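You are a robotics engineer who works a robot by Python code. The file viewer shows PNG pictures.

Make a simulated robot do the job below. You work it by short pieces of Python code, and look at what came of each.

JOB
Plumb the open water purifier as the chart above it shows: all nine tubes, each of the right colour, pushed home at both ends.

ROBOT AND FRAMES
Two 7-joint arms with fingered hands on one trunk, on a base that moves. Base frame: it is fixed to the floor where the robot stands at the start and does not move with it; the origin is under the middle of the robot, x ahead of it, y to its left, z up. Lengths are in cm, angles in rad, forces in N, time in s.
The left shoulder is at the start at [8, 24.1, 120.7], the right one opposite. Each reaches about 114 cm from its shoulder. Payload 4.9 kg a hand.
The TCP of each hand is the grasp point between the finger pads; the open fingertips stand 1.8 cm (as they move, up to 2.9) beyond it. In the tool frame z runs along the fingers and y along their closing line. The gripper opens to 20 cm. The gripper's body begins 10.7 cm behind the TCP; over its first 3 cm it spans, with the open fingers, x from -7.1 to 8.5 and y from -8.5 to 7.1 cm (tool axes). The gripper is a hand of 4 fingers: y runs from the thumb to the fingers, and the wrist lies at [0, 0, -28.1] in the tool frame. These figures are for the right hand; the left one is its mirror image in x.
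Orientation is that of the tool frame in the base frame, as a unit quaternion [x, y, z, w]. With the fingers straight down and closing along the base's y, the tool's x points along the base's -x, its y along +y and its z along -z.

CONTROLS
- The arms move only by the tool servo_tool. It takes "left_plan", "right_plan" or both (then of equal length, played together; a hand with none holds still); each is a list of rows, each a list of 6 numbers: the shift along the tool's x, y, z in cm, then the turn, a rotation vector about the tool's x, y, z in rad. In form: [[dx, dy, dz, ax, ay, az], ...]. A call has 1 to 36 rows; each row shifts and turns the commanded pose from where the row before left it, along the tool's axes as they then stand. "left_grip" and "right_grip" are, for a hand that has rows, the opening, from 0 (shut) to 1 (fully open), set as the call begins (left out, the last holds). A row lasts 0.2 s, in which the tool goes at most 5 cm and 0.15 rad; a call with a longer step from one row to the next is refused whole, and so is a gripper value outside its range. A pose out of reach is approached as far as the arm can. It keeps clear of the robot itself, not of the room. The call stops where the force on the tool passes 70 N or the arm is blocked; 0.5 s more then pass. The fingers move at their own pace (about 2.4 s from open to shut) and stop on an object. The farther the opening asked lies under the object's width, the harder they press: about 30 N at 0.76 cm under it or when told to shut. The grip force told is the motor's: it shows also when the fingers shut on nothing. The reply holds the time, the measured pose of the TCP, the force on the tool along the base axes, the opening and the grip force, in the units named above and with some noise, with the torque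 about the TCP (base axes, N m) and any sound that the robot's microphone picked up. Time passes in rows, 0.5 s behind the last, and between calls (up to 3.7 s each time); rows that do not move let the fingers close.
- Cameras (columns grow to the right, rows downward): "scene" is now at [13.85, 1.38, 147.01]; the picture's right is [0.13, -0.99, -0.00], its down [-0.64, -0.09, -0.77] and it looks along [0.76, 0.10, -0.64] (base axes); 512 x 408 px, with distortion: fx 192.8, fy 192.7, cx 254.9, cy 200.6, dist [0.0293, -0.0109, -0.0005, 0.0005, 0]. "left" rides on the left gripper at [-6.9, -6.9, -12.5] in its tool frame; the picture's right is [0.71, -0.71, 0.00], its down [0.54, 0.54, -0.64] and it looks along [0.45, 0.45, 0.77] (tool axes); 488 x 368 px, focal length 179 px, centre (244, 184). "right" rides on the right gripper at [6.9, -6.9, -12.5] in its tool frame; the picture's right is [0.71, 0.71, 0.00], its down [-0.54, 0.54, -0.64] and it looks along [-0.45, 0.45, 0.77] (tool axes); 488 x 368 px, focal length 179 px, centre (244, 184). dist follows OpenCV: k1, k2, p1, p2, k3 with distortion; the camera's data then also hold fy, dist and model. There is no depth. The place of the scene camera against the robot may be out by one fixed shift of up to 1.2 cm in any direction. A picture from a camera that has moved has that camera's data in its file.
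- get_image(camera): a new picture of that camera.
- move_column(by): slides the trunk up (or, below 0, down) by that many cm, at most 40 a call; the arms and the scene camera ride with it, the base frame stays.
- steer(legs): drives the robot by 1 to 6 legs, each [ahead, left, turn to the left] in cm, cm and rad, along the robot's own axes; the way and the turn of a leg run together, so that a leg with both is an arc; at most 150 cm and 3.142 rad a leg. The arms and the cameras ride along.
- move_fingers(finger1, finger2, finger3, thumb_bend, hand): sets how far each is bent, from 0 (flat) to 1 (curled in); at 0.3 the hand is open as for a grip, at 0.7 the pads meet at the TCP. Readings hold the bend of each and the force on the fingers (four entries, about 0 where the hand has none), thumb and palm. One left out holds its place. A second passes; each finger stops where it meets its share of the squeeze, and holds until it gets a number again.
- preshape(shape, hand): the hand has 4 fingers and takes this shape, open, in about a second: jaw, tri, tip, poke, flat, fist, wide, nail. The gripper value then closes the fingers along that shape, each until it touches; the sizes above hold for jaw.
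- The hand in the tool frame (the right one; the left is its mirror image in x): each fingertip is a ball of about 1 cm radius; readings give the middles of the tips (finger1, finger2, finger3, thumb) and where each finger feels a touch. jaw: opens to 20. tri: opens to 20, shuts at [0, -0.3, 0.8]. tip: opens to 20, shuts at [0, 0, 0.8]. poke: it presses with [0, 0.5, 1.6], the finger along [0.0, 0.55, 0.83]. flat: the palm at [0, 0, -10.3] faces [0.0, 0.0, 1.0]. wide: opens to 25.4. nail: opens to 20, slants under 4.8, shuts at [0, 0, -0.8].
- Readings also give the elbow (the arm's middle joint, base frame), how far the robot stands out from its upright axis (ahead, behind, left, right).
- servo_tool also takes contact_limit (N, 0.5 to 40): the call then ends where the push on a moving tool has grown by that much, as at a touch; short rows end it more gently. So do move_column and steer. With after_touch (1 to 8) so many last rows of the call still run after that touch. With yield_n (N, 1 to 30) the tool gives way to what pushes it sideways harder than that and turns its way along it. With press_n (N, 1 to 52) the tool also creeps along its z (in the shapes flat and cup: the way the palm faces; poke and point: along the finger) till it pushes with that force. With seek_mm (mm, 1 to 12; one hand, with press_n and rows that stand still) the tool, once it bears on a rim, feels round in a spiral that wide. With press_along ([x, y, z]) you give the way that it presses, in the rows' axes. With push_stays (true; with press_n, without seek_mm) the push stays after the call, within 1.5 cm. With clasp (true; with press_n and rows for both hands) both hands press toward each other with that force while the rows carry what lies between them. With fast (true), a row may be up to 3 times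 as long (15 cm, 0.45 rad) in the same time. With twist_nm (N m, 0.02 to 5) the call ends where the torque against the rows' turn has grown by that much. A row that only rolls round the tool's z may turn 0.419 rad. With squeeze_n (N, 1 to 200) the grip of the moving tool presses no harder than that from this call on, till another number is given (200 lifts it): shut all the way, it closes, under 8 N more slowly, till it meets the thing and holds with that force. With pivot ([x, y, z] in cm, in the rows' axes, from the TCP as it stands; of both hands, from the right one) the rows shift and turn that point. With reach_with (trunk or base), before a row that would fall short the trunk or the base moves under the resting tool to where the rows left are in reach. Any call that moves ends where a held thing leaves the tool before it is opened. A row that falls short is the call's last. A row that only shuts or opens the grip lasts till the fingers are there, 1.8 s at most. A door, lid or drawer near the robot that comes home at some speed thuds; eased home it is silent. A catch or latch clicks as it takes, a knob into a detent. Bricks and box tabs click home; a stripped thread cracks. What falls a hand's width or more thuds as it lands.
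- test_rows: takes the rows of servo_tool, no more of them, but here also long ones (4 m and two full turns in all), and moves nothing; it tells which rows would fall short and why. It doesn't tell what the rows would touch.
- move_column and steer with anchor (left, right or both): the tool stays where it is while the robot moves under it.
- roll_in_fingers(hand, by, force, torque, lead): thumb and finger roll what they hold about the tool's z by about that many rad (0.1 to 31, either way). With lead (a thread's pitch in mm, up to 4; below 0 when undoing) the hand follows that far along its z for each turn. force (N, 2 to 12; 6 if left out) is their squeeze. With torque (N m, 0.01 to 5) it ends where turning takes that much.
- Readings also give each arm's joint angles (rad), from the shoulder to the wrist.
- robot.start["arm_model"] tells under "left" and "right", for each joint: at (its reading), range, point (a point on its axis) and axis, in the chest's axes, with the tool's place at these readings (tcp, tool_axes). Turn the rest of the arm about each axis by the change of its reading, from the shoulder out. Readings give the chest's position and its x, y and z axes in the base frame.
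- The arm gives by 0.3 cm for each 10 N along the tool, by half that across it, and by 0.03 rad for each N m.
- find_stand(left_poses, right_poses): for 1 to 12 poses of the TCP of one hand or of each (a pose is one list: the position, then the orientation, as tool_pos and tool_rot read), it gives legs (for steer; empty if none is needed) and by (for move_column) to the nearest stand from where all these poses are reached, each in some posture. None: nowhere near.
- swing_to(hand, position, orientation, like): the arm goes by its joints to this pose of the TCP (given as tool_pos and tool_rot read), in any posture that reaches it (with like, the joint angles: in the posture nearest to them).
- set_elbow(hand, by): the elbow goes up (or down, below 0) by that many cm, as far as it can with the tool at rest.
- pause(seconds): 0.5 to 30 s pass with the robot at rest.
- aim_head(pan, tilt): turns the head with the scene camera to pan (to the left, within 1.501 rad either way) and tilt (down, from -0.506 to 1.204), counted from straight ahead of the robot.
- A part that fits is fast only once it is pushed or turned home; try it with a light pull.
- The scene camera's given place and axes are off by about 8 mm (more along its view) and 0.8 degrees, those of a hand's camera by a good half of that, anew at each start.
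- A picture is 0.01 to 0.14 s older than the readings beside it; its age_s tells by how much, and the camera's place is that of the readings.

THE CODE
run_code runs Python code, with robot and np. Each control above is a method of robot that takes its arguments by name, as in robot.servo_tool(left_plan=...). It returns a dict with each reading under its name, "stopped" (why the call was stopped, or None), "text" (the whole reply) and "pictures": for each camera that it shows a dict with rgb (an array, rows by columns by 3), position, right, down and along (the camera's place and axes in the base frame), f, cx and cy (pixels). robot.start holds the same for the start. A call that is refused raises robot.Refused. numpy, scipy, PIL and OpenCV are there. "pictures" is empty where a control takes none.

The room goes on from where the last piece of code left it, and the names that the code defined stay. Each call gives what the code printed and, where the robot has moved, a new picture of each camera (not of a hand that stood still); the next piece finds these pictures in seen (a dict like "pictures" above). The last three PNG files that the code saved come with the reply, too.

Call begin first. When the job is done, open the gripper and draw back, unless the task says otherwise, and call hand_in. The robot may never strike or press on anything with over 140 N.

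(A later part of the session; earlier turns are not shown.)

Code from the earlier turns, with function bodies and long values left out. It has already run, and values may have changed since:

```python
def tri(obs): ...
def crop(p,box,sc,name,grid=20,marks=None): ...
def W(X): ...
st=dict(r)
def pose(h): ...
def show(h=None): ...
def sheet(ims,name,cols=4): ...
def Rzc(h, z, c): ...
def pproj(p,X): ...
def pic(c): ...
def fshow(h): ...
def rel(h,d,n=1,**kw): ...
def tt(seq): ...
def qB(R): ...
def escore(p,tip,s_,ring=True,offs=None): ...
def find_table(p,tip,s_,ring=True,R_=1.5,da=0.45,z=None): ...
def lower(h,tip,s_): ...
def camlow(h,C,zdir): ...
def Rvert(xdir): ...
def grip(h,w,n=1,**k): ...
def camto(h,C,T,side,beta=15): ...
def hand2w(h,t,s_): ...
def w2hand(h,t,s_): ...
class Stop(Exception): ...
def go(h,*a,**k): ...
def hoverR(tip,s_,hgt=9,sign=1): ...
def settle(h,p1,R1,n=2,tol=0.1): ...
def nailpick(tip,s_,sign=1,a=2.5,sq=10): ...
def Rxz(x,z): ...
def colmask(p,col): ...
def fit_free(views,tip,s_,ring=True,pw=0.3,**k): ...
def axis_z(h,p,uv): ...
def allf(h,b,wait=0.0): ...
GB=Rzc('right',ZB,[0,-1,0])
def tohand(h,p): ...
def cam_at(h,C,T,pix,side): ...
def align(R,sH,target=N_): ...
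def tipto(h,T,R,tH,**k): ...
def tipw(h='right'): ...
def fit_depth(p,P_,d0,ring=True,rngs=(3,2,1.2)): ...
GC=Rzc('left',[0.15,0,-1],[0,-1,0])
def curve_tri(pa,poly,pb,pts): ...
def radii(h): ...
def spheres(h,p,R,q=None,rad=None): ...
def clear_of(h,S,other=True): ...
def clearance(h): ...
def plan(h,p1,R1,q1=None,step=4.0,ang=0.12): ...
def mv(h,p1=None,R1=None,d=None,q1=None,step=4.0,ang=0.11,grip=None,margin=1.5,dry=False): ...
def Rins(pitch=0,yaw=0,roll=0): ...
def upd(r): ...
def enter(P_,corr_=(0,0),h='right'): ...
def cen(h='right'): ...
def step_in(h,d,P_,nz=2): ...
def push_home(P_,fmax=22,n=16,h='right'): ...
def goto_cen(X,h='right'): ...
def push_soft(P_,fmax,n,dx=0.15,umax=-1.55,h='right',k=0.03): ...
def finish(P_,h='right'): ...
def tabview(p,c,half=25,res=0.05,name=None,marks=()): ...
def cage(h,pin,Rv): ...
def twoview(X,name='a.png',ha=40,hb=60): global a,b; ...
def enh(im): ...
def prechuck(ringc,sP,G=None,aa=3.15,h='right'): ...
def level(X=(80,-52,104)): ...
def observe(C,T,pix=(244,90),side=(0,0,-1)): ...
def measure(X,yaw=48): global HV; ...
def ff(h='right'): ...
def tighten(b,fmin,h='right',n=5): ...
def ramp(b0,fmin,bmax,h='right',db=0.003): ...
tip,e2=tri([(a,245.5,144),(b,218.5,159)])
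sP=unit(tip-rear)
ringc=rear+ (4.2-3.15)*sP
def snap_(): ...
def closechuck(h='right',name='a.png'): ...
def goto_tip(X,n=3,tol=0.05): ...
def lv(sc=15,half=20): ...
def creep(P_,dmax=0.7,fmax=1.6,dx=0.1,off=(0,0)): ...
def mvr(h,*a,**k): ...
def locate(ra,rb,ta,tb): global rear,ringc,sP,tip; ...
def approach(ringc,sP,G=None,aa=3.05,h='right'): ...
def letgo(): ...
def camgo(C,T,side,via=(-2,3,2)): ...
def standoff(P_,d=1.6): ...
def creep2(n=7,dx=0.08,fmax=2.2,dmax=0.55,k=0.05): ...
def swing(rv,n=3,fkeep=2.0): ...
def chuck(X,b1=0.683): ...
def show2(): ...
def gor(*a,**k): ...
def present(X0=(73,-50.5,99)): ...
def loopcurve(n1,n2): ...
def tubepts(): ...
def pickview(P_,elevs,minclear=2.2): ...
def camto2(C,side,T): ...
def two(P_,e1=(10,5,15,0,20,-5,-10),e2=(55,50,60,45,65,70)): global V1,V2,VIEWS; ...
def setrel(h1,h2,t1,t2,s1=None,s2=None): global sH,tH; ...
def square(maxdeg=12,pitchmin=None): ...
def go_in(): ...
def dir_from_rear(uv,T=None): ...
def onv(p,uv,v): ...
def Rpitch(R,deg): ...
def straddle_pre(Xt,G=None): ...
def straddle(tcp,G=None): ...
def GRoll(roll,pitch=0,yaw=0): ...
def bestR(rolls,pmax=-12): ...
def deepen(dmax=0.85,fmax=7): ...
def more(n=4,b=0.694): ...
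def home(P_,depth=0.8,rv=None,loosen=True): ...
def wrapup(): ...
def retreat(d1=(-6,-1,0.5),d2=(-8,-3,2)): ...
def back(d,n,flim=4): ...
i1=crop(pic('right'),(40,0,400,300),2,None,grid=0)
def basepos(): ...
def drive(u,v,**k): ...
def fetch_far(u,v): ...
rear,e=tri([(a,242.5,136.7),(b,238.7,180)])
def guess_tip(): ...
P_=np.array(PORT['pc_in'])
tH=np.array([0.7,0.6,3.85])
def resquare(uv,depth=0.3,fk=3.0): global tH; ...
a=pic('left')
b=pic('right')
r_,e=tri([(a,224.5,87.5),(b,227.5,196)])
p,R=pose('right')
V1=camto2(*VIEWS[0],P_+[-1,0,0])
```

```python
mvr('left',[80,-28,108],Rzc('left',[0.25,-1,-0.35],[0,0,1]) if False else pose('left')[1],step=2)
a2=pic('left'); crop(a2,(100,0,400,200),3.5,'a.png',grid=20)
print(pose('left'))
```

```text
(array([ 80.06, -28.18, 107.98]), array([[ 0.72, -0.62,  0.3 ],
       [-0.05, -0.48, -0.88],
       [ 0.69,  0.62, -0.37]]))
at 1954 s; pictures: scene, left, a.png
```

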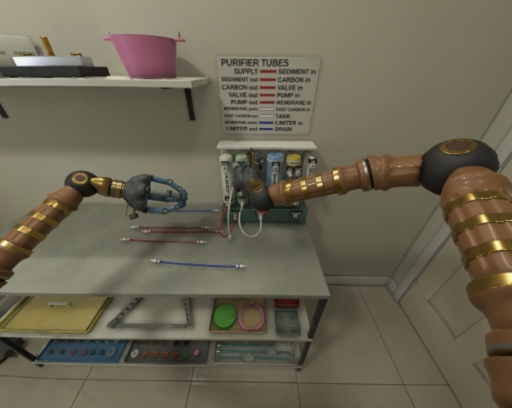

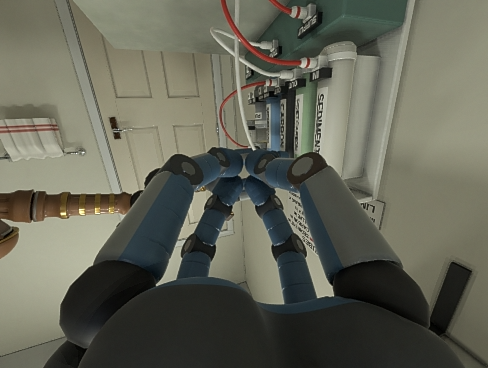

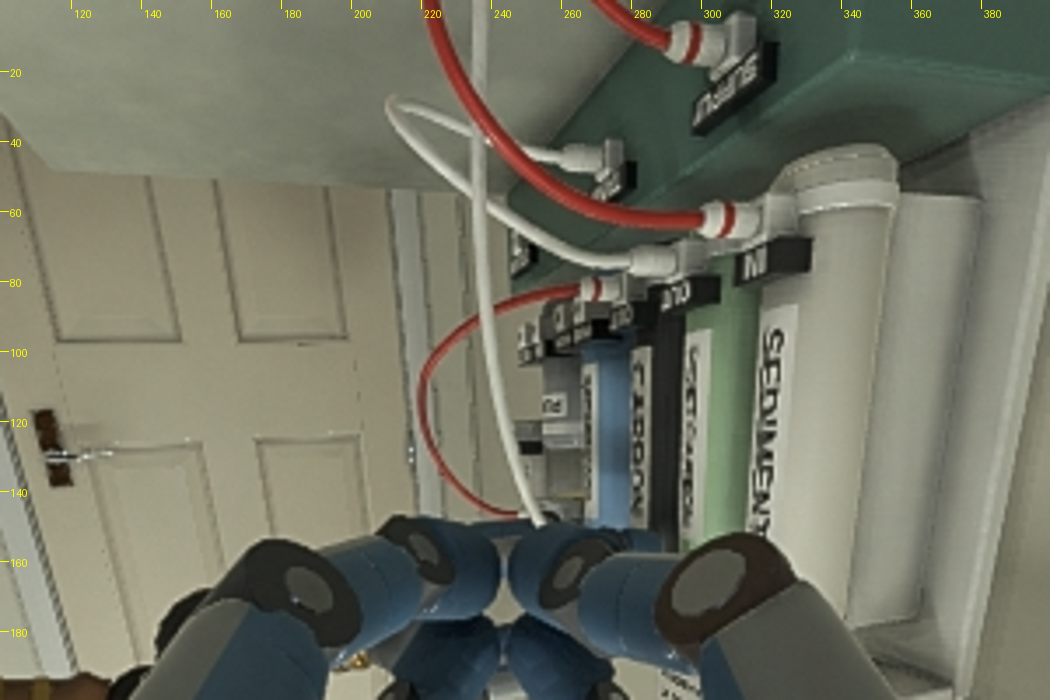

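```python
C=curve_tri(a,[(224,87),(212,85),(200,78),(185,64),(170,50),(155,33),(143,15),(134,0)],a2,[(253,148),(246,130),(241,110),(238,90),(236.5,60)]); print(C)
G=Rzc('left',[0.25,-1,-0.25],[-1,0,0]); print(G)
for z in (100,102):
    X=np.array([np.interp(z,C[::-1,2],C[::-1,0]),np.interp(z,C[::-1,2],C[::-1,1]),z]); print(X); mv('left',X+G[:,2]*1.6,G,dry=True)
```

```text
[[ 87.77 -46.55 107.57]
 [ 85.97 -44.91 104.07]
 [ 85.74 -46.12 100.61]
 [ 85.67 -47.25  97.21]
 [ 87.14 -52.32  91.07]]
[[ 0.69  0.69  0.24]
 [ 0.33 -0.01 -0.94]
 [-0.65  0.73 -0.24]]
[ 85.72 -46.32 100.  ]
[ 0.87  1.28 -1.56  1.49 -0.63  0.74  2.54] {'table': np.float64(14.9), 'shelf': np.float64(25.4), 'pur': np.float64(7.0), 'wall': np.float64(24.3), 'hand': np.float64(5.8)} None
[ 85.83 -45.63 102.  ]
[ 0.88  1.28 -1.51  1.5  -0.68  0.77  2.6 ] {'table': np.float64(16.9), 'shelf': np.float64(25.2), 'pur': np.float64(6.9), 'wall': np.float64(24.2), 'hand': np.float64(4.5)} None
at 1954 s; pictures: scene
```

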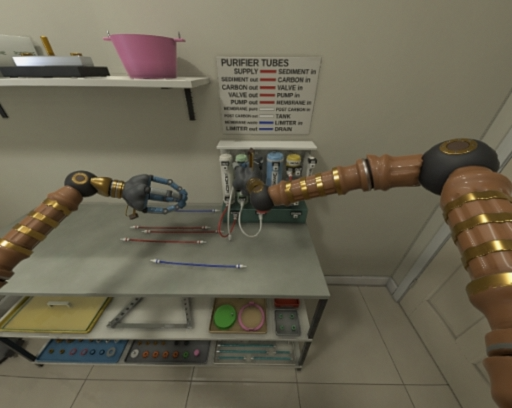

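```python
C=curve_tri(a2,[(254,150),(246,130),(241,110),(238,90),(236.5,60),(236.5,30),(236.7,0)],b,[(200,240),(187,268),(178,292),(174,305)]); print(C)
C2=curve_tri(a,[(224,87),(212,85),(200,78),(185,64),(170,50),(155,33),(143,15),(134,0)],b,[(215,215),(200,240),(187,268),(178,292),(174,305)]); print(C2)
s=pic('scene'); print(curve_tri(a2,[(254,150),(246,130),(241,110),(238,90),(236.5,60),(236.5,30),(236.7,0)],s,[(230,195),(228.5,205),(228,220)]))
```

```text
[[ 89.55 -47.79 108.77]
 [ 88.24 -46.97 108.08]
 [ 86.81 -46.03 105.33]
 [ 85.93 -45.38 103.19]]
[[ 91.89 -48.58 111.75]
 [ 90.11 -47.76 110.28]
 [ 88.33 -46.96 108.19]
 [ 86.82 -46.01 105.29]
 [ 85.95 -45.29 102.95]]
[[ 86.08 -44.75 104.51]
 [ 84.87 -43.95 100.31]
 [ 84.52 -43.16  92.34]]
at 1954 s; pictures: none, as the robot has not moved
```

```python
tcp=straddle_pre([85.4,-44.8,101],G)
```

```text
at 1961 s; pictures: scene, left, a.png
```

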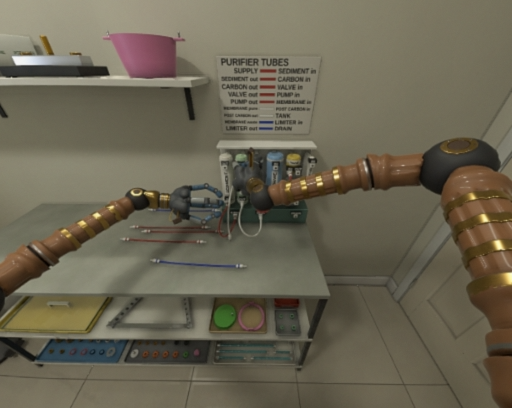

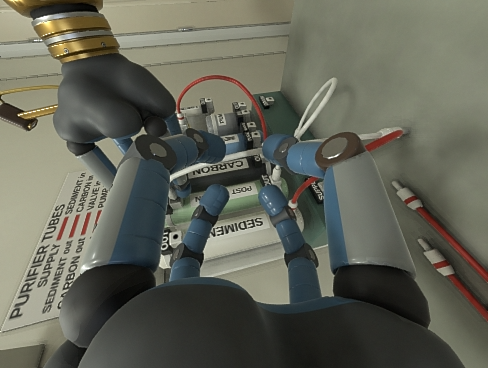

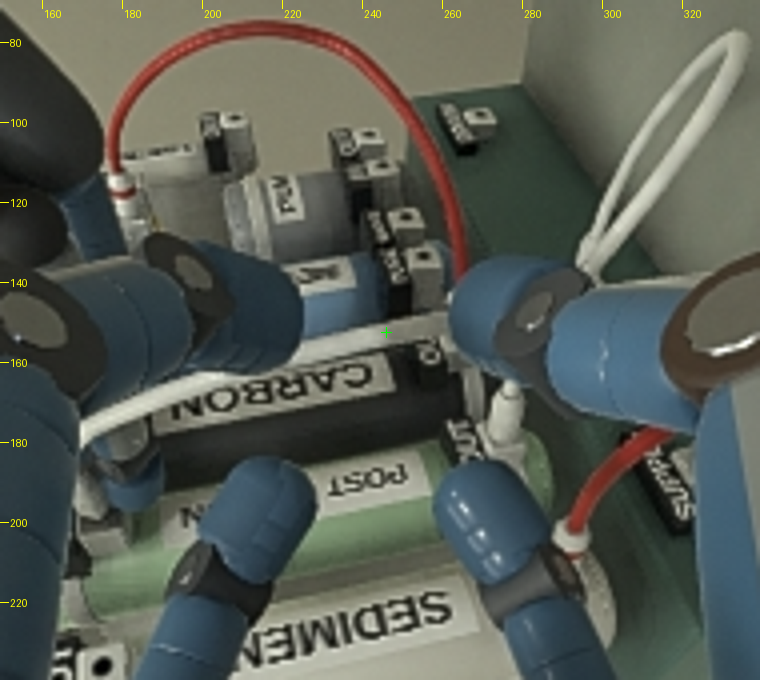

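```python
straddle(tcp,G).save('b.png')
ims=[snap_()]
allf('right',0.65,0.6); fshow('right'); ims.append(snap_())
c=cen(); X=P_+[-3.3,0.1,-0.15]
rel('right',[0,X[1]-c[1],X[2]-c[2]],2); upd(robot.pause(seconds=0.5)); ims.append(snap_())
goto_cen(X); goto_cen(X); upd(robot.pause(seconds=0.5)); ims.append(snap_()); print(cen()-P_,W(st['right_mean force']))
sheet(ims,'a.png',4)
```

```text
[0.68, 0.68, 0.68, 0.69] [[-1.27, -0.08, 0.92], [0.02, 1.33, 0.91], [1.4, -0.02, 0.81], [-0.01, -1.28, 0.82]] [0.0, 0.1, 0.0, 0.0, 0.0, 0.0] 0.35 {}
[0.65, 0.65, 0.65, 0.65] [[2.17, 0.0, 0.76], [0.02, 2.27, 0.73], [-2.29, -0.02, 0.91], [-0.02, -2.23, 0.96]] [0.0, 0.0, 0.0, 0.0, 0.0, 0.0] 1.63 {}
[-3.23 -0.13 -0.24] [ 0.03 -0.27 -0.46]
at 1975 s; pictures: scene, right, left, b.png, a.png
```

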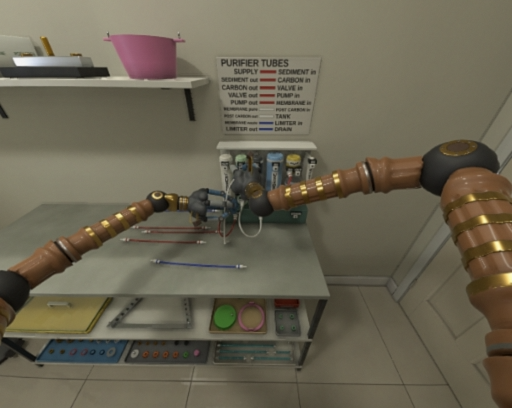

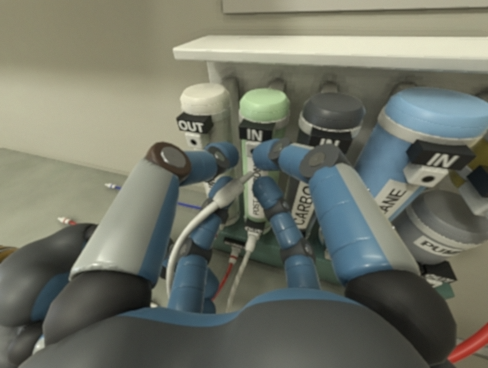

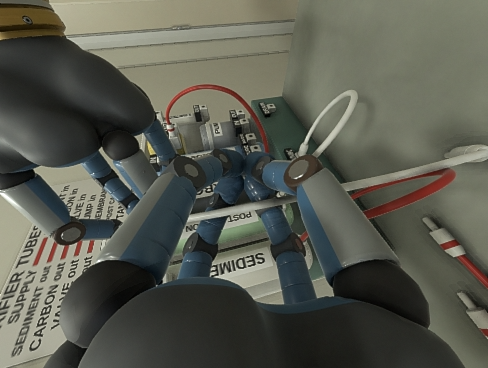

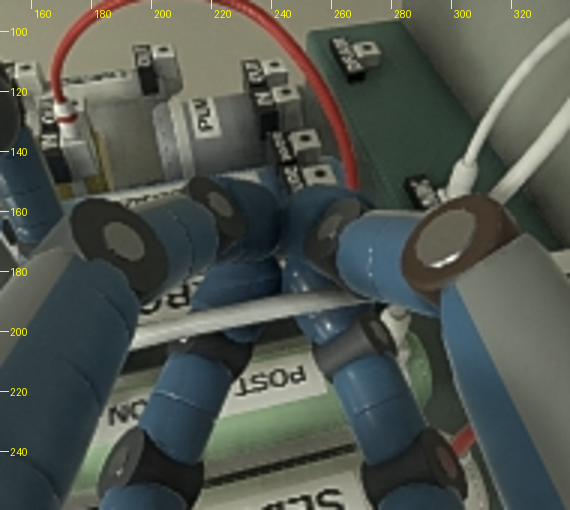

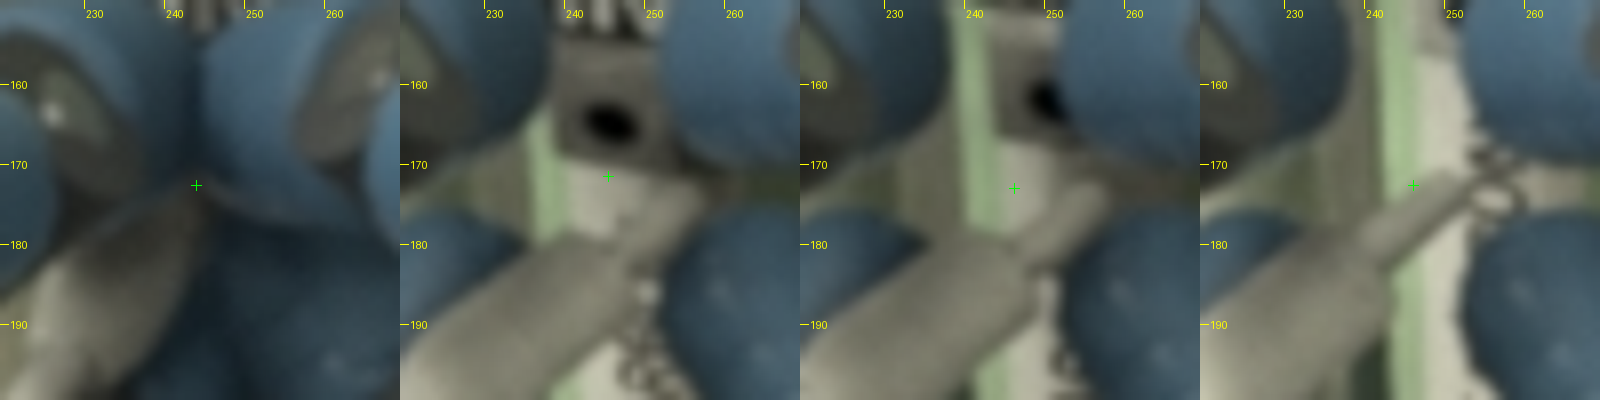

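```python
grip('right',7,3)
mvr('right',d=[-5,-5,-1],step=1,margin=0.3); mvr('right',d=[-8,-8,0],step=1.5)
i0=crop(pic('scene'),(170,140,330,290),3,None,grid=20)
mvr('right',[66,-78,102],GB,step=3)
mvr('left',[84,-46,106],Rzc('left',[0.45,-0.55,-0.7],[-1,-1,0]),step=1.2,ang=0.08)
mvr('left',[80,-50,114],GC,step=1.2,ang=0.08); upd(robot.pause(seconds=1.5))
i1=crop(pic('scene'),(170,140,330,290),3,None,grid=20); sheet([i0,i1],'c.png',2)
mvr('right',[62,-56,100],GB,grip=12); upd(robot.pause(seconds=1.5))
twoview([73,-50,97],ha=45,hb=45)
```

```text
Traceback (most recent call last):
  File "code223", line 6, in <module>
    mvr('left',[84,-46,106],Rzc('left',[0.45,-0.55,-0.7],[-1,-1,0]),step=1.2,ang=0.08)
    ~~~^^^^^^^^^^^^^^^^^^^^^^^^^^^^^^^^^^^^^^^^^^^^^^^^^^^^^^^^^^^^^^^^^^^^^^^^^^^^^^^
  File "code135", line 4, in mvr
    try: return mv(h,*a,**k)
                ~~^^^^^^^^^^
  File "code86", line 44, in mv
    path,q=plan(h,p1,R1,q1,step,ang); c0=clear_of(h,spheres(h,p0,R0)); worst={}
           ~~~~^^^^^^^^^^^^^^^^^^^^^
  File "code86", line 32, in plan
    if not cands: raise Stop('no IK in this posture')
                  ^^^^^^^^^^^^^^^^^^^^^^^^^^^^^^^^^^^
Stop: no IK in this posture
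at 1986 s; pictures: scene, right
```

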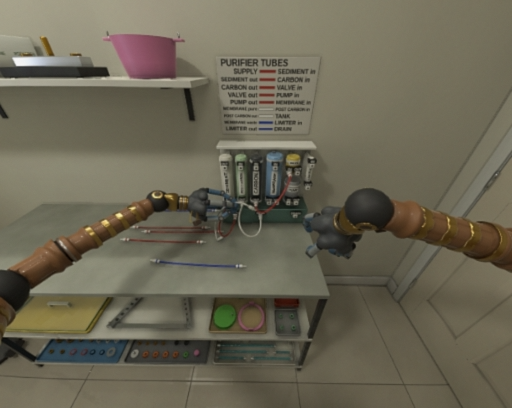

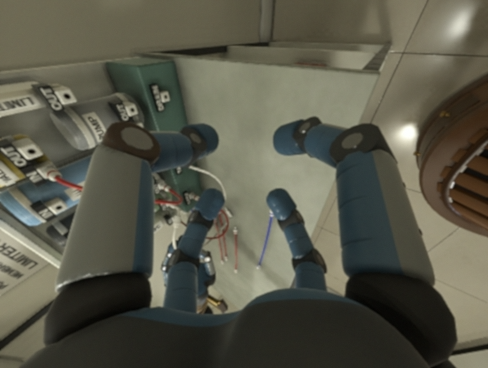

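```python
crop(pic('scene'),(180,160,290,270),7,'c.png',grid=20); crop(pic('left'),(0,0,488,368),2,'a.png',grid=40); show('left')
for z,c in (([0.2,-0.6,-0.75],[-1,0,0]),([0.1,-0.1,-1],[-1,0.3,0]),([0.1,0,-1],[0,1,0])):
    try: mv('left',[82,-47,110],Rzc('left',z,c),dry=True)
    except Stop as e: print(z,c,e)
```

```text
left p [ 85.56 -46.43 100.64] x [ 0.69  0.34 -0.64] y [ 0.69 -0.01  0.73] z [ 0.24 -0.94 -0.24] F [-0.31 -0.52 -0.3 ] w 0.33 ff 0.1 
   q [ 0.91  1.26 -1.51  1.53 -0.71  0.77  2.62] elbow [ 42.08  -0.24 107.28]
t 1986.5 base [  4.83 -55.24] 0.004 chest z 120.66
[ 0.81  1.95 -1.71  1.65 -0.78  0.81  3.  ] {'table': np.float64(18.1), 'shelf': np.float64(14.3), 'pur': np.float64(8.2), 'wall': np.float64(25.5), 'hand': np.float64(25.0)} None
[ 0.53  1.85 -1.51  1.45 -1.32  1.52  3.  ] {'table': np.float64(17.3), 'shelf': np.float64(9.6), 'pur': np.float64(7.9), 'wall': np.float64(25.2), 'hand': np.float64(23.5)} None
[ 0.37  1.49 -1.06  1.43 -1.83  2.01  1.74] {'table': np.float64(16.4), 'shelf': np.float64(6.8), 'pur': np.float64(5.8), 'wall': np.float64(23.1), 'hand': np.float64(21.8)} None
at 1992 s; pictures: scene, c.png, a.png
```

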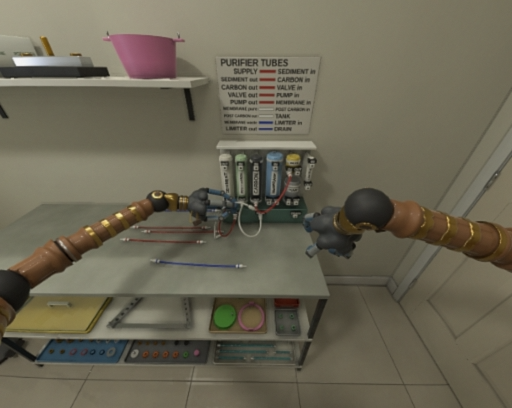

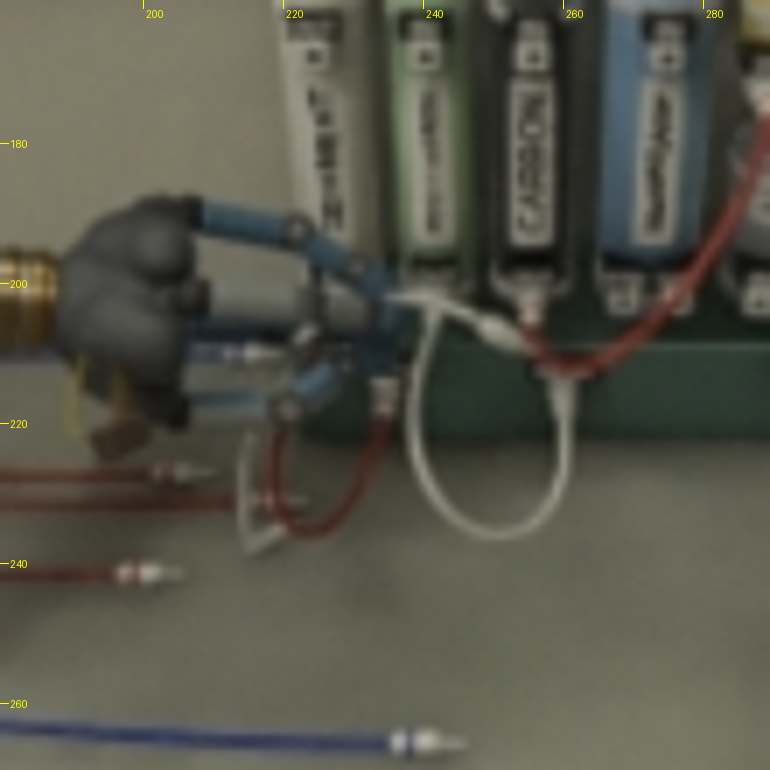

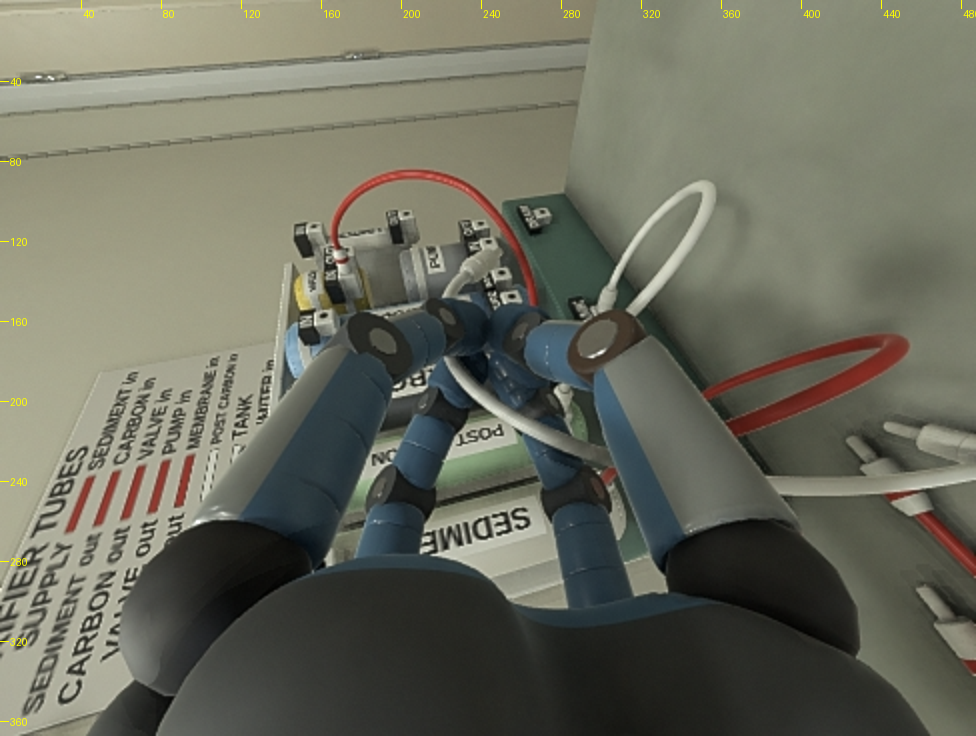

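```python
p,R=pose('left')
mvr('left',p+[-1,2,10],R,step=1.5)
mvr('left',[78,-44,119],Rzc('left',[0.25,-0.65,-0.7],[-1,0.25,0]),step=1.5,ang=0.08)
i0=crop(pic('scene'),(150,100,330,290),2.5,None,grid=20)
for c in ([-0.3,1,0],[0.7,0.7,0],[0.8,-0.6,0]):
    mvr('left',[77,-48,120],Rzc('left',[0.1,-0.1,-1],c),step=1.5,ang=0.1)
mvr('left',[80,-50,120],GC,step=1.5,ang=0.1); upd(robot.pause(seconds=2))
i1=crop(pic('scene'),(150,100,330,290),2.5,None,grid=20); sheet([i0,i1],'c.png',2)
mvr('right',[62,-56,100],GB,grip=12); upd(robot.pause(seconds=1.5))
twoview([73,-50,96],ha=45,hb=45)
```

```text
at 2017 s; pictures: scene, right, left, c.png, a.png
```

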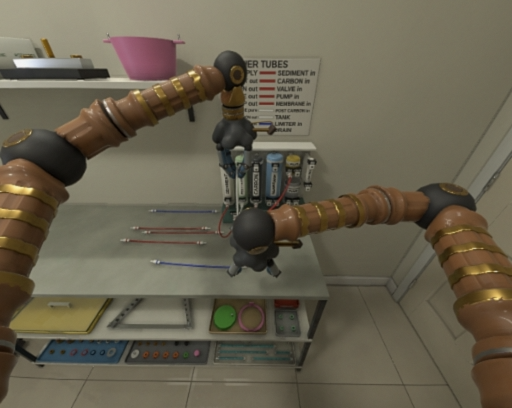

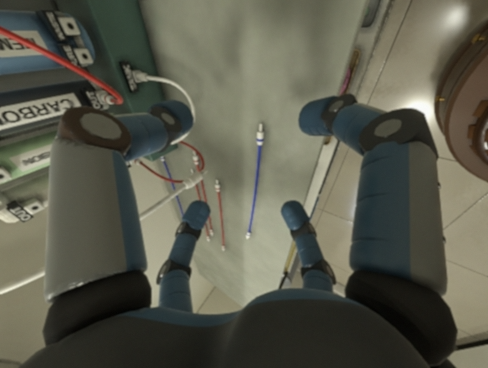

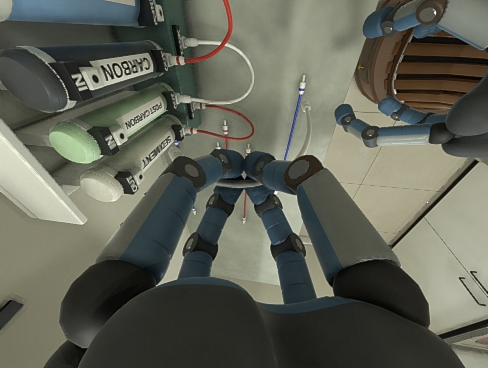

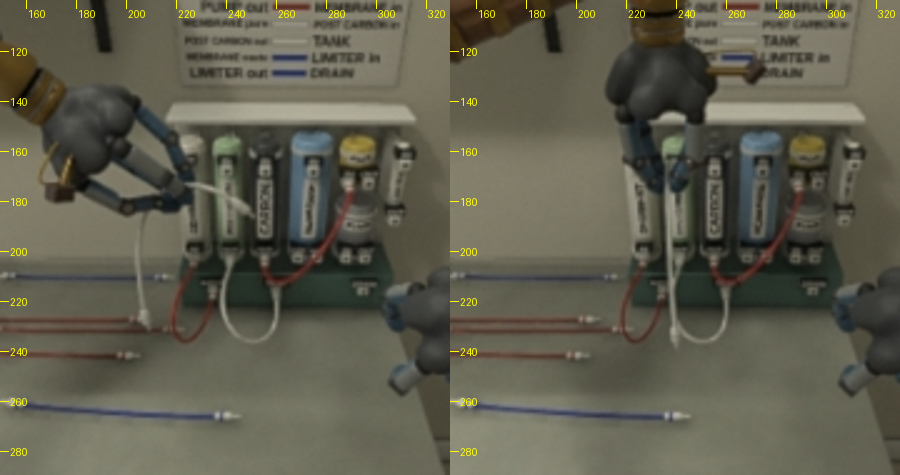

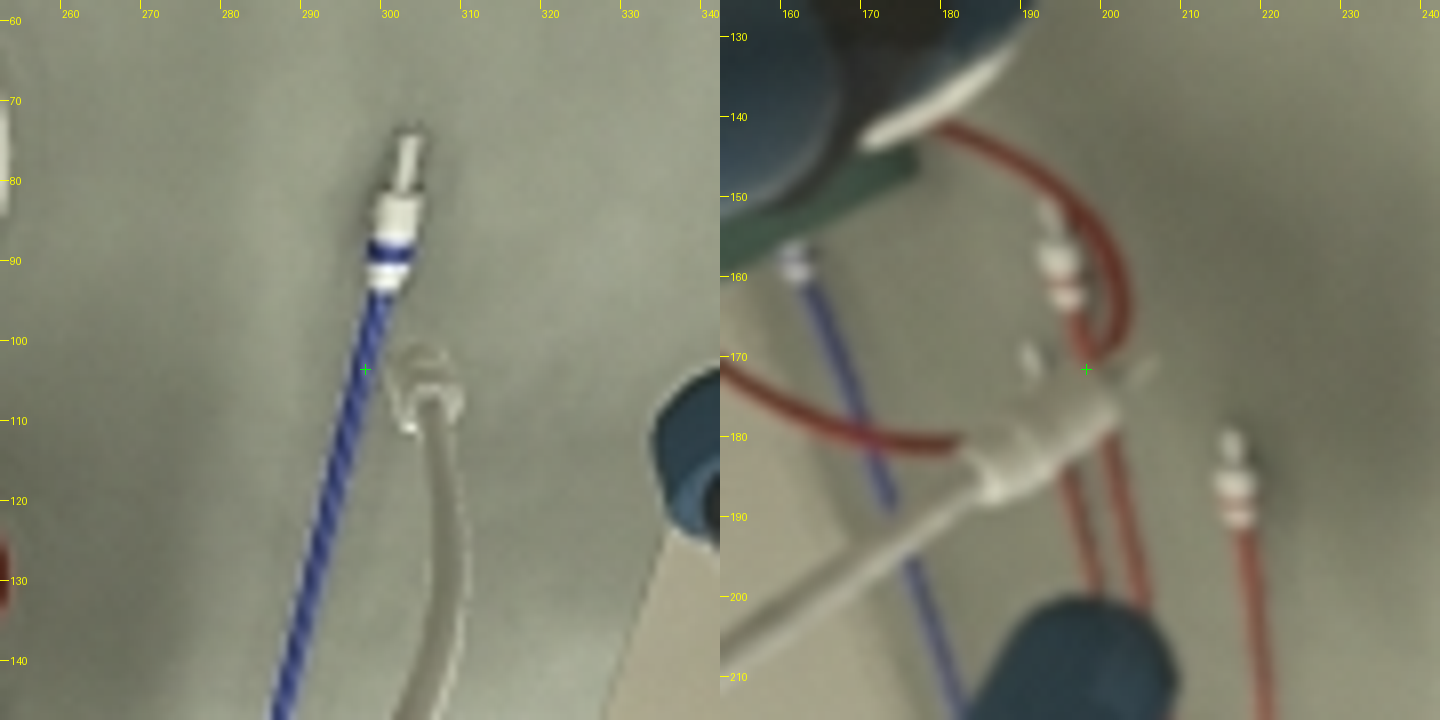

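```python
locate((306.3,108),(184.3,185),(303.7,101),(206,170.3))
if sP[2]<-0.9 and abs(np.linalg.norm(rear-tip)-4.1)<0.6: approach(ringc,sP,aa=3.2)
```

```text
[ 72.02 -50.38  99.56] [array([-0.1, -0.2]), array([0.1, 0.2])] [ 71.97 -50.33  95.39] [array([0.1, 0.2]), array([-0.1, -0.2])] 4.164030820483792
[-0.01  0.01 -1.  ] [ 72.01 -50.37  98.51]
[ 72.06 -50.37  98.6 ]
at 2023 s; pictures: scene, right, b.png, a.png
```

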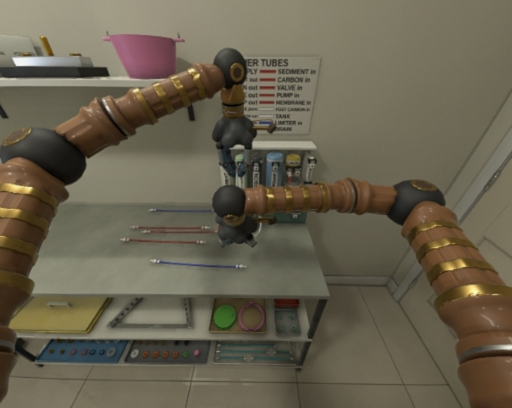

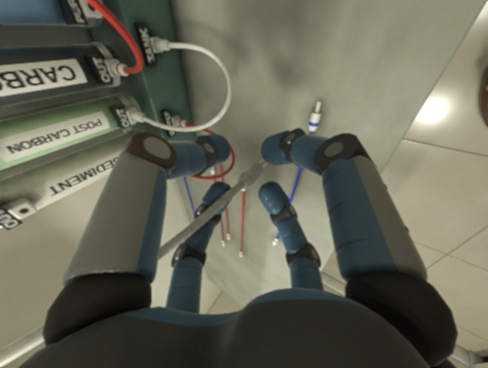

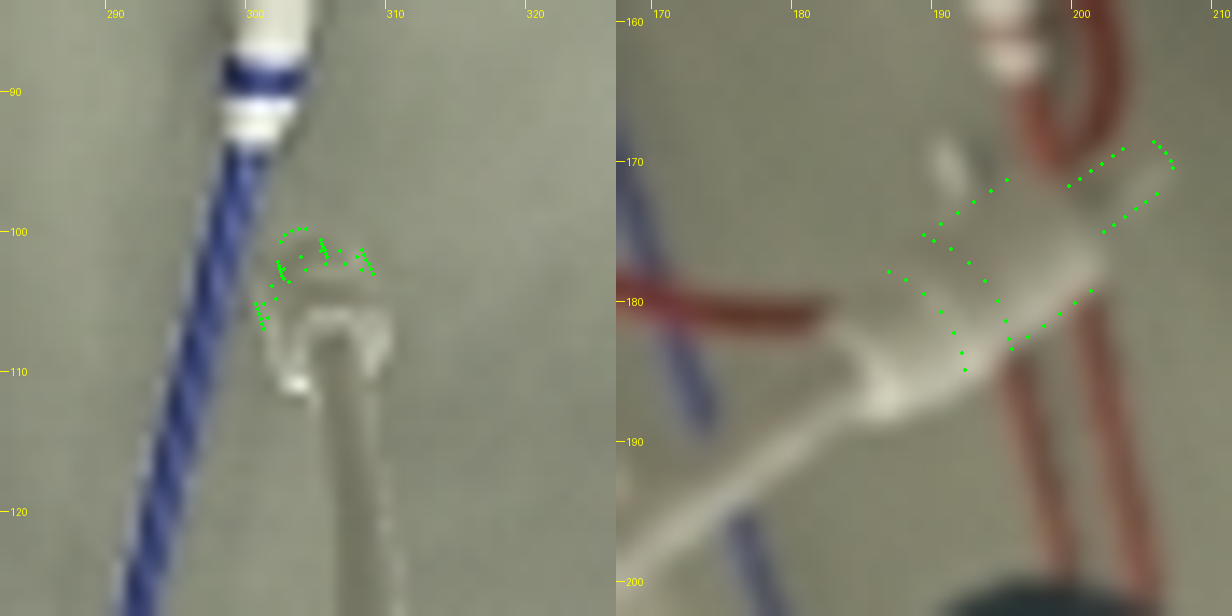

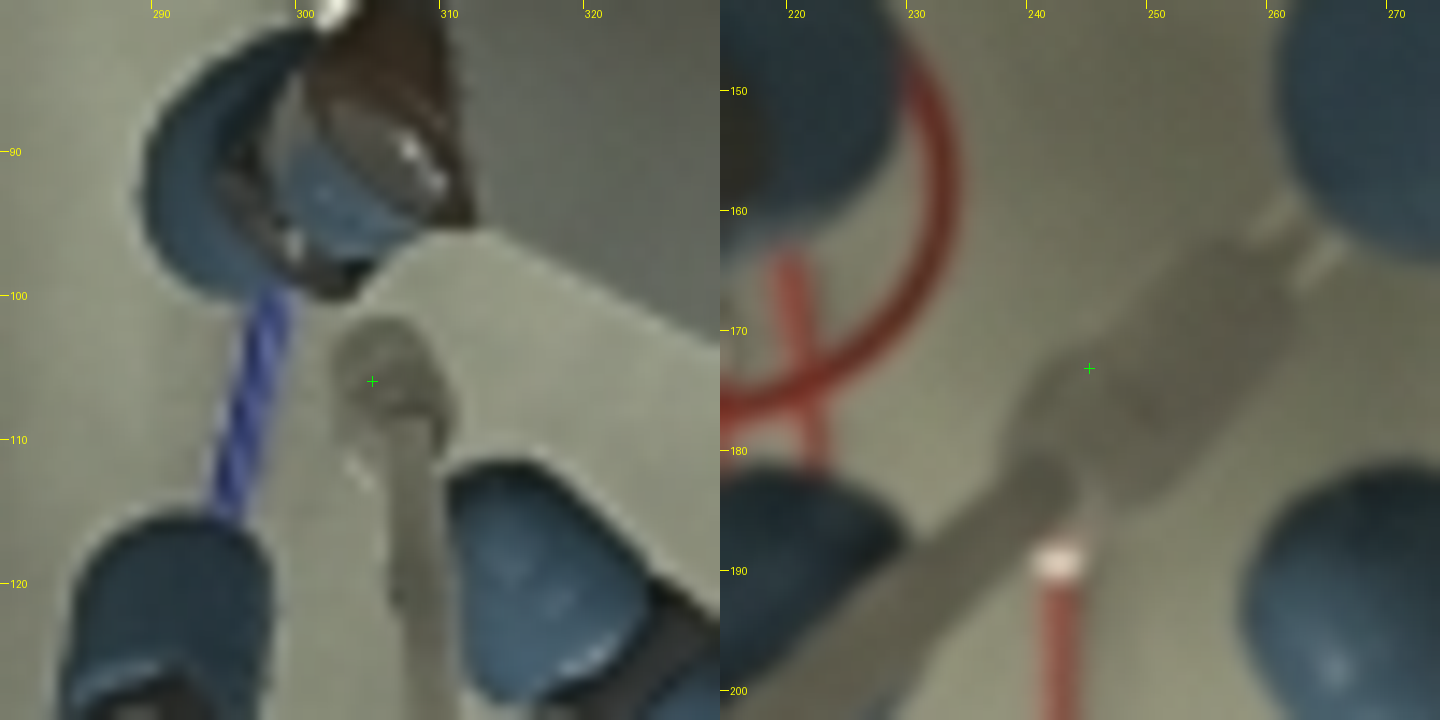

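```python
rear,e=tri([(a,308,110.5),(b,241.3,183)]); X=rear+1.0*sP; print(rear,e,X-cen())
goto_cen(X); upd(robot.pause(seconds=2.5)); twoview(cen(),ha=20,hb=25)
```

```text
[ 71.72 -50.06  99.73] [array([-0.2, -0.4]), array([0.3, 0.9])] [-0.35  0.33  0.14]
at 2027 s; pictures: scene, right, a.png
```

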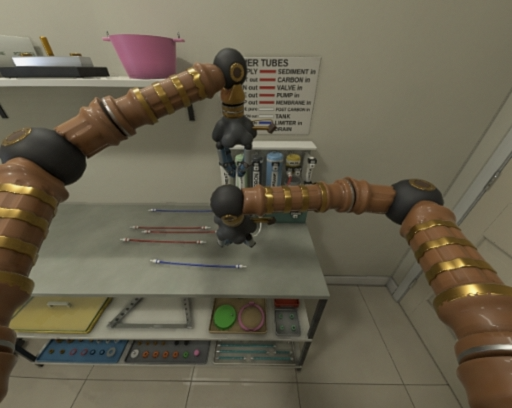

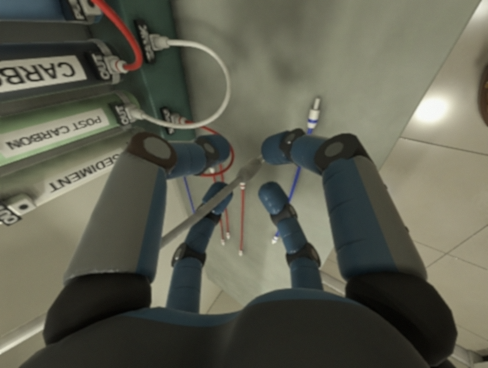

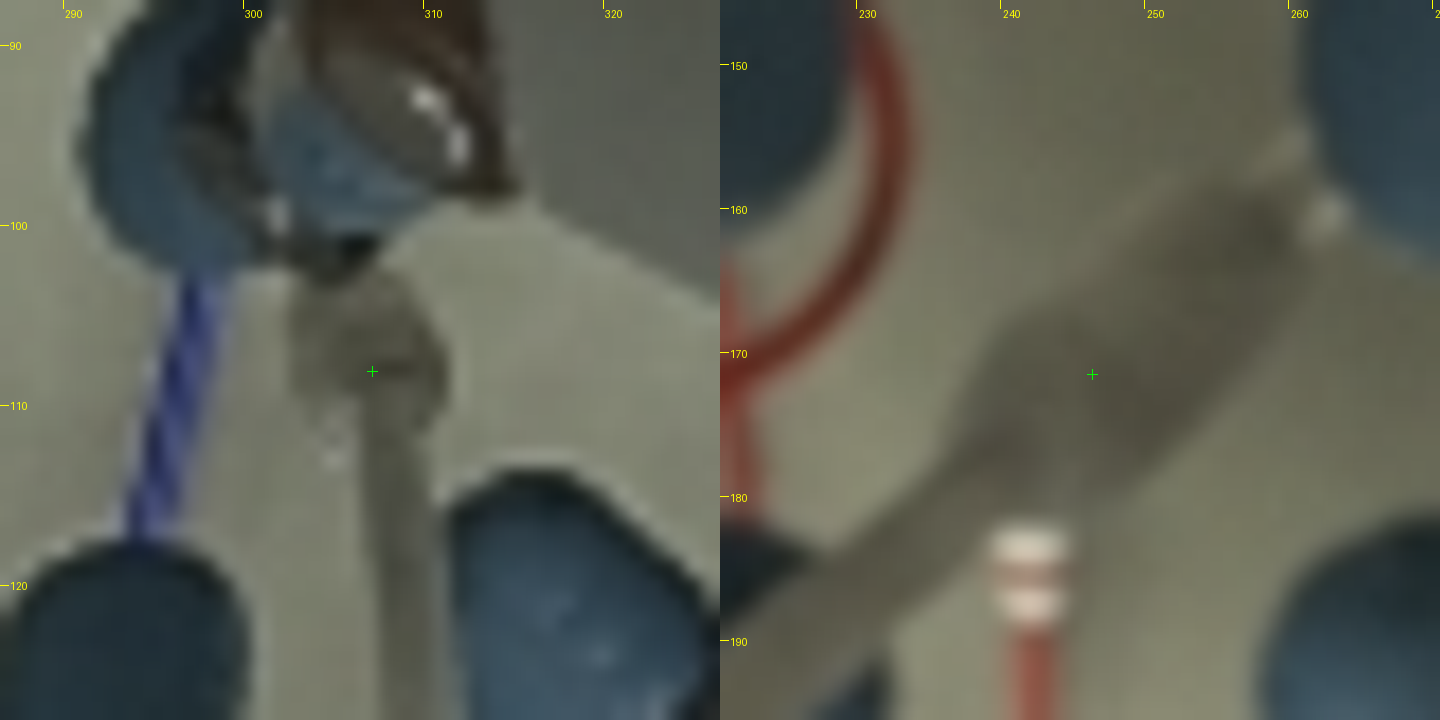

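```python
rel('right',[0,0,-0.1],1); chuck(cen())
```

```text
[2.5 3.6 4.6 5. ] [1.55 1.51 1.55 1.49] [[0.82, -0.02, 1.06], [-0.02, 0.75, 1.01], [-0.69, 0.0, 0.67], [-0.02, -0.86, 0.63]]
[2.7 3.7 4.5 4.9] [1.55 1.51 1.55 1.49] [[0.76, 0.02, 1.13], [0.0, 0.76, 1.01], [-0.72, 0.0, 0.69], [-0.08, -0.79, 0.74]]
at 2034 s; pictures: scene, right, a.png
```

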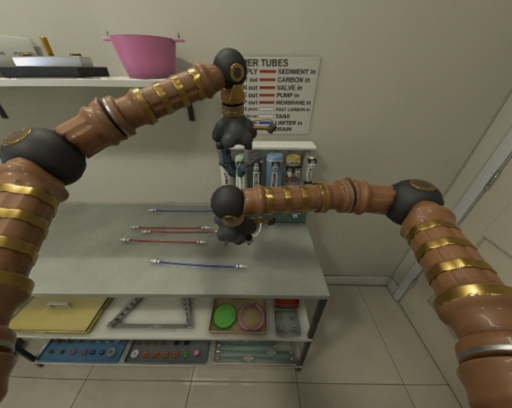

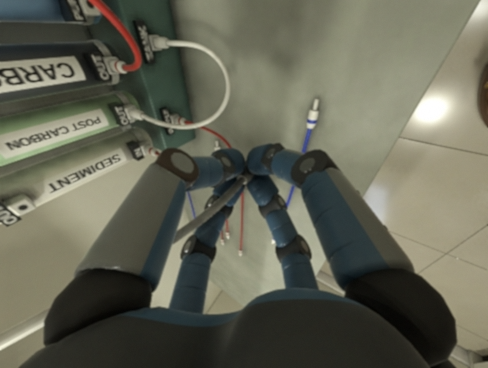

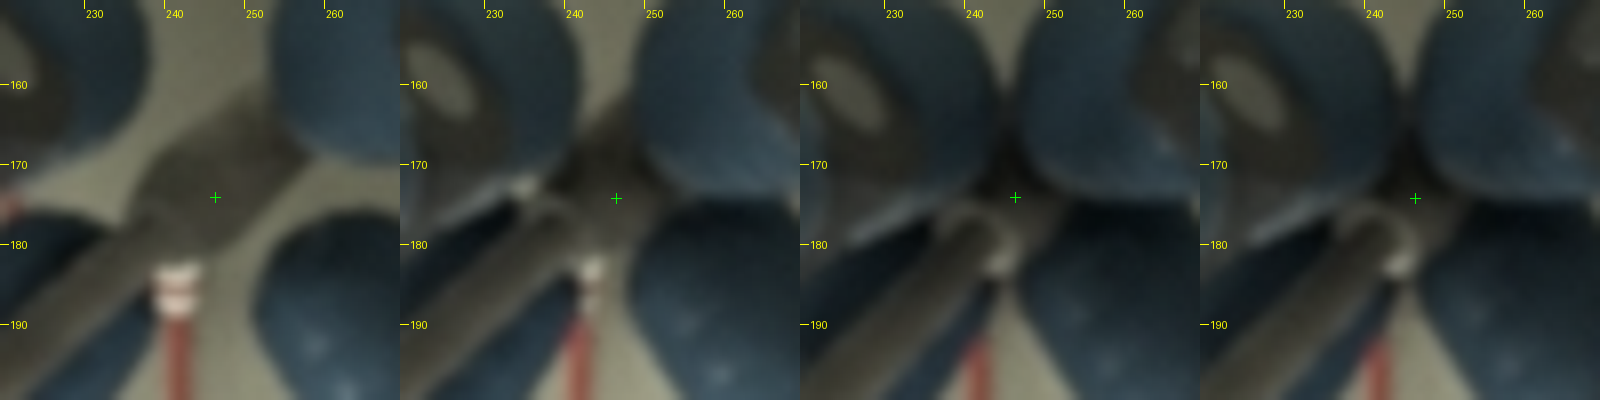

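```python
names=['letgo','level','standoff','two','setrel','square','go_in','deepen','more','home','wrapup','grip','mvr','approach','chuck','locate','present','cage','straddle_pre','straddle','fetch_far','twoview']
print(pose('left'),pose('right'),ff())
```

```text
(array([ 80.03, -49.75, 119.99]), array([[-0.7 ,  0.7 ,  0.14],
       [ 0.71,  0.71, -0.  ],
       [-0.1 ,  0.1 , -0.99]])) (array([ 71.2 , -50.04,  99.5 ]), array([[-0.6 , -0.59,  0.54],
       [-0.71,  0.71, -0.01],
       [-0.38, -0.39, -0.84]])) [2.7 3.7 4.5 4.9]
at 2034 s; pictures: none, as the robot has not moved
```

```python
from PIL import Image
Image.fromarray(pic('scene')['rgb']).resize((1024,816),Image.LANCZOS).save('a.png')
Image.fromarray(pic('left')['rgb']).resize((976,736),Image.LANCZOS).save('b.png')
Image.fromarray(pic('right')['rgb']).resize((976,736),Image.LANCZOS).save('c.png')
```

```text
at 2034 s; pictures: a.png, b.png, c.png
```

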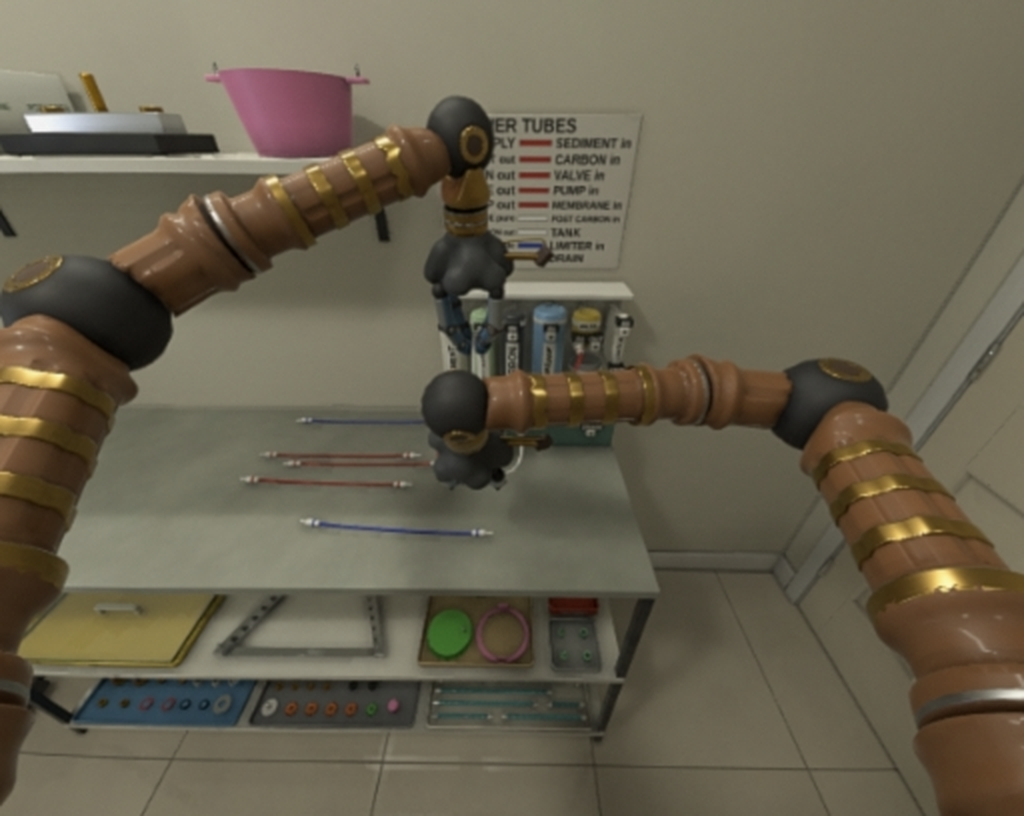

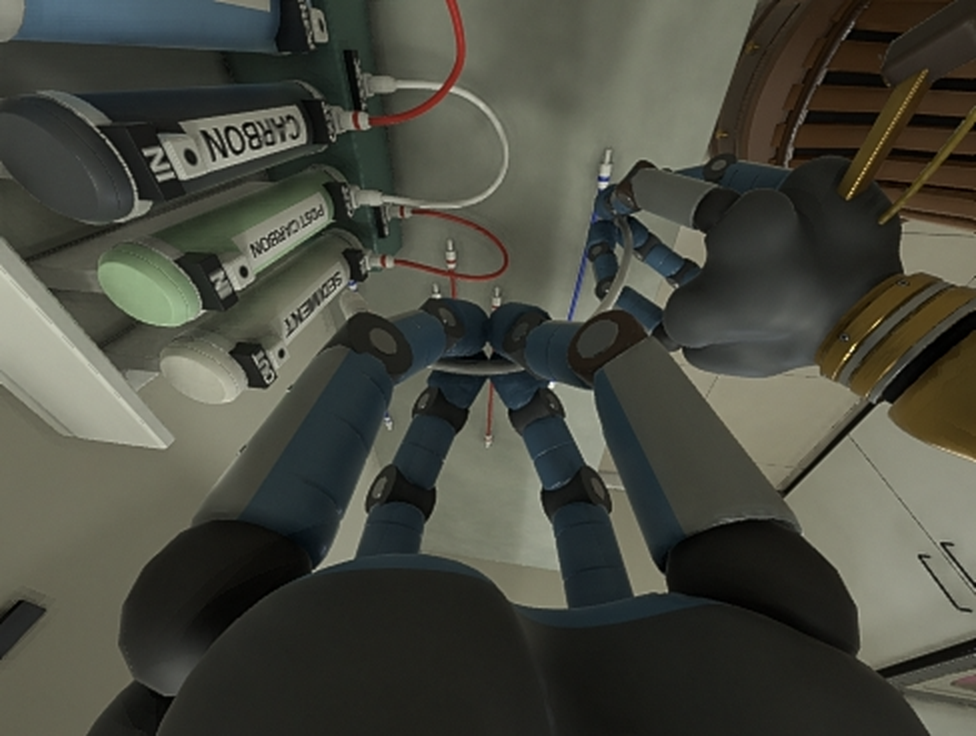

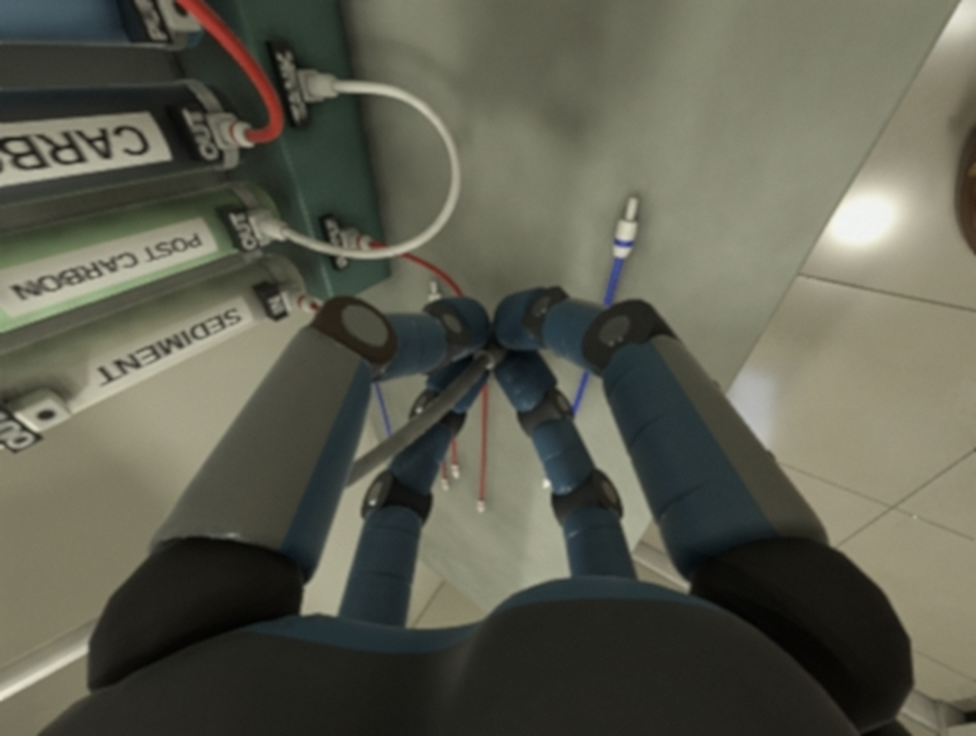

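```python
mvr('right',[70,-55,100],GB,step=1.5); fshow('right')
mvr('left',[79,-42,112],GC,step=1.5); fshow('right')
mvr('left',[78,-35,101],GC,step=1.5); fshow('right')
upd(robot.pause(seconds=1))
sheet([crop(pic('scene'),(140,150,340,310),4,None,grid=20),crop(pic('right'),(100,60,390,300),2.7,None,grid=20)],'a.png',2)
```

```text
[0.68, 0.68, 0.68, 0.67] [[1.55, -0.12, 0.8], [-0.05, 1.51, 0.76], [-1.55, 0.03, 0.71], [-0.01, -1.49, 0.72]] [2.7, 3.6, 4.6, 0.0, 5.0, 0.1] 0.67 {'right_touch': [[0.79, -0.01, 1.16], [0.07, 0.69, 0.98], [-0.69, 0.03, 0.7], [0.05, -0.81, 0.72]]}
[0.68, 0.68, 0.68, 0.67] [[1.55, -0.12, 0.8], [-0.05, 1.51, 0.76], [-1.55, 0.03, 0.71], [-0.01, -1.49, 0.72]] [2.6, 3.6, 4.4, 0.0, 4.8, 0.0] 0.67 {'right_touch': [[0.76, -0.04, 1.14], [0.01, 0.65, 1.02], [-0.7, 0.01, 0.74], [-0.03, -0.61, 0.64]]}
[0.68, 0.68, 0.68, 0.67] [[1.52, -0.1, 0.79], [-0.05, 1.51, 0.76], [-1.59, 0.26, 0.8], [-0.01, -1.49, 0.72]] [2.9, 4.5, 3.7, 0.1, 4.1, 0.0] 0.58 {'right_touch': [[0.81, 0.02, 1.06], [-0.02, 0.77, 1.04], [-0.8, 0.07, 0.78], [-0.12, -0.75, 0.69]]}
at 2041 s; pictures: scene, right, left, a.png
```

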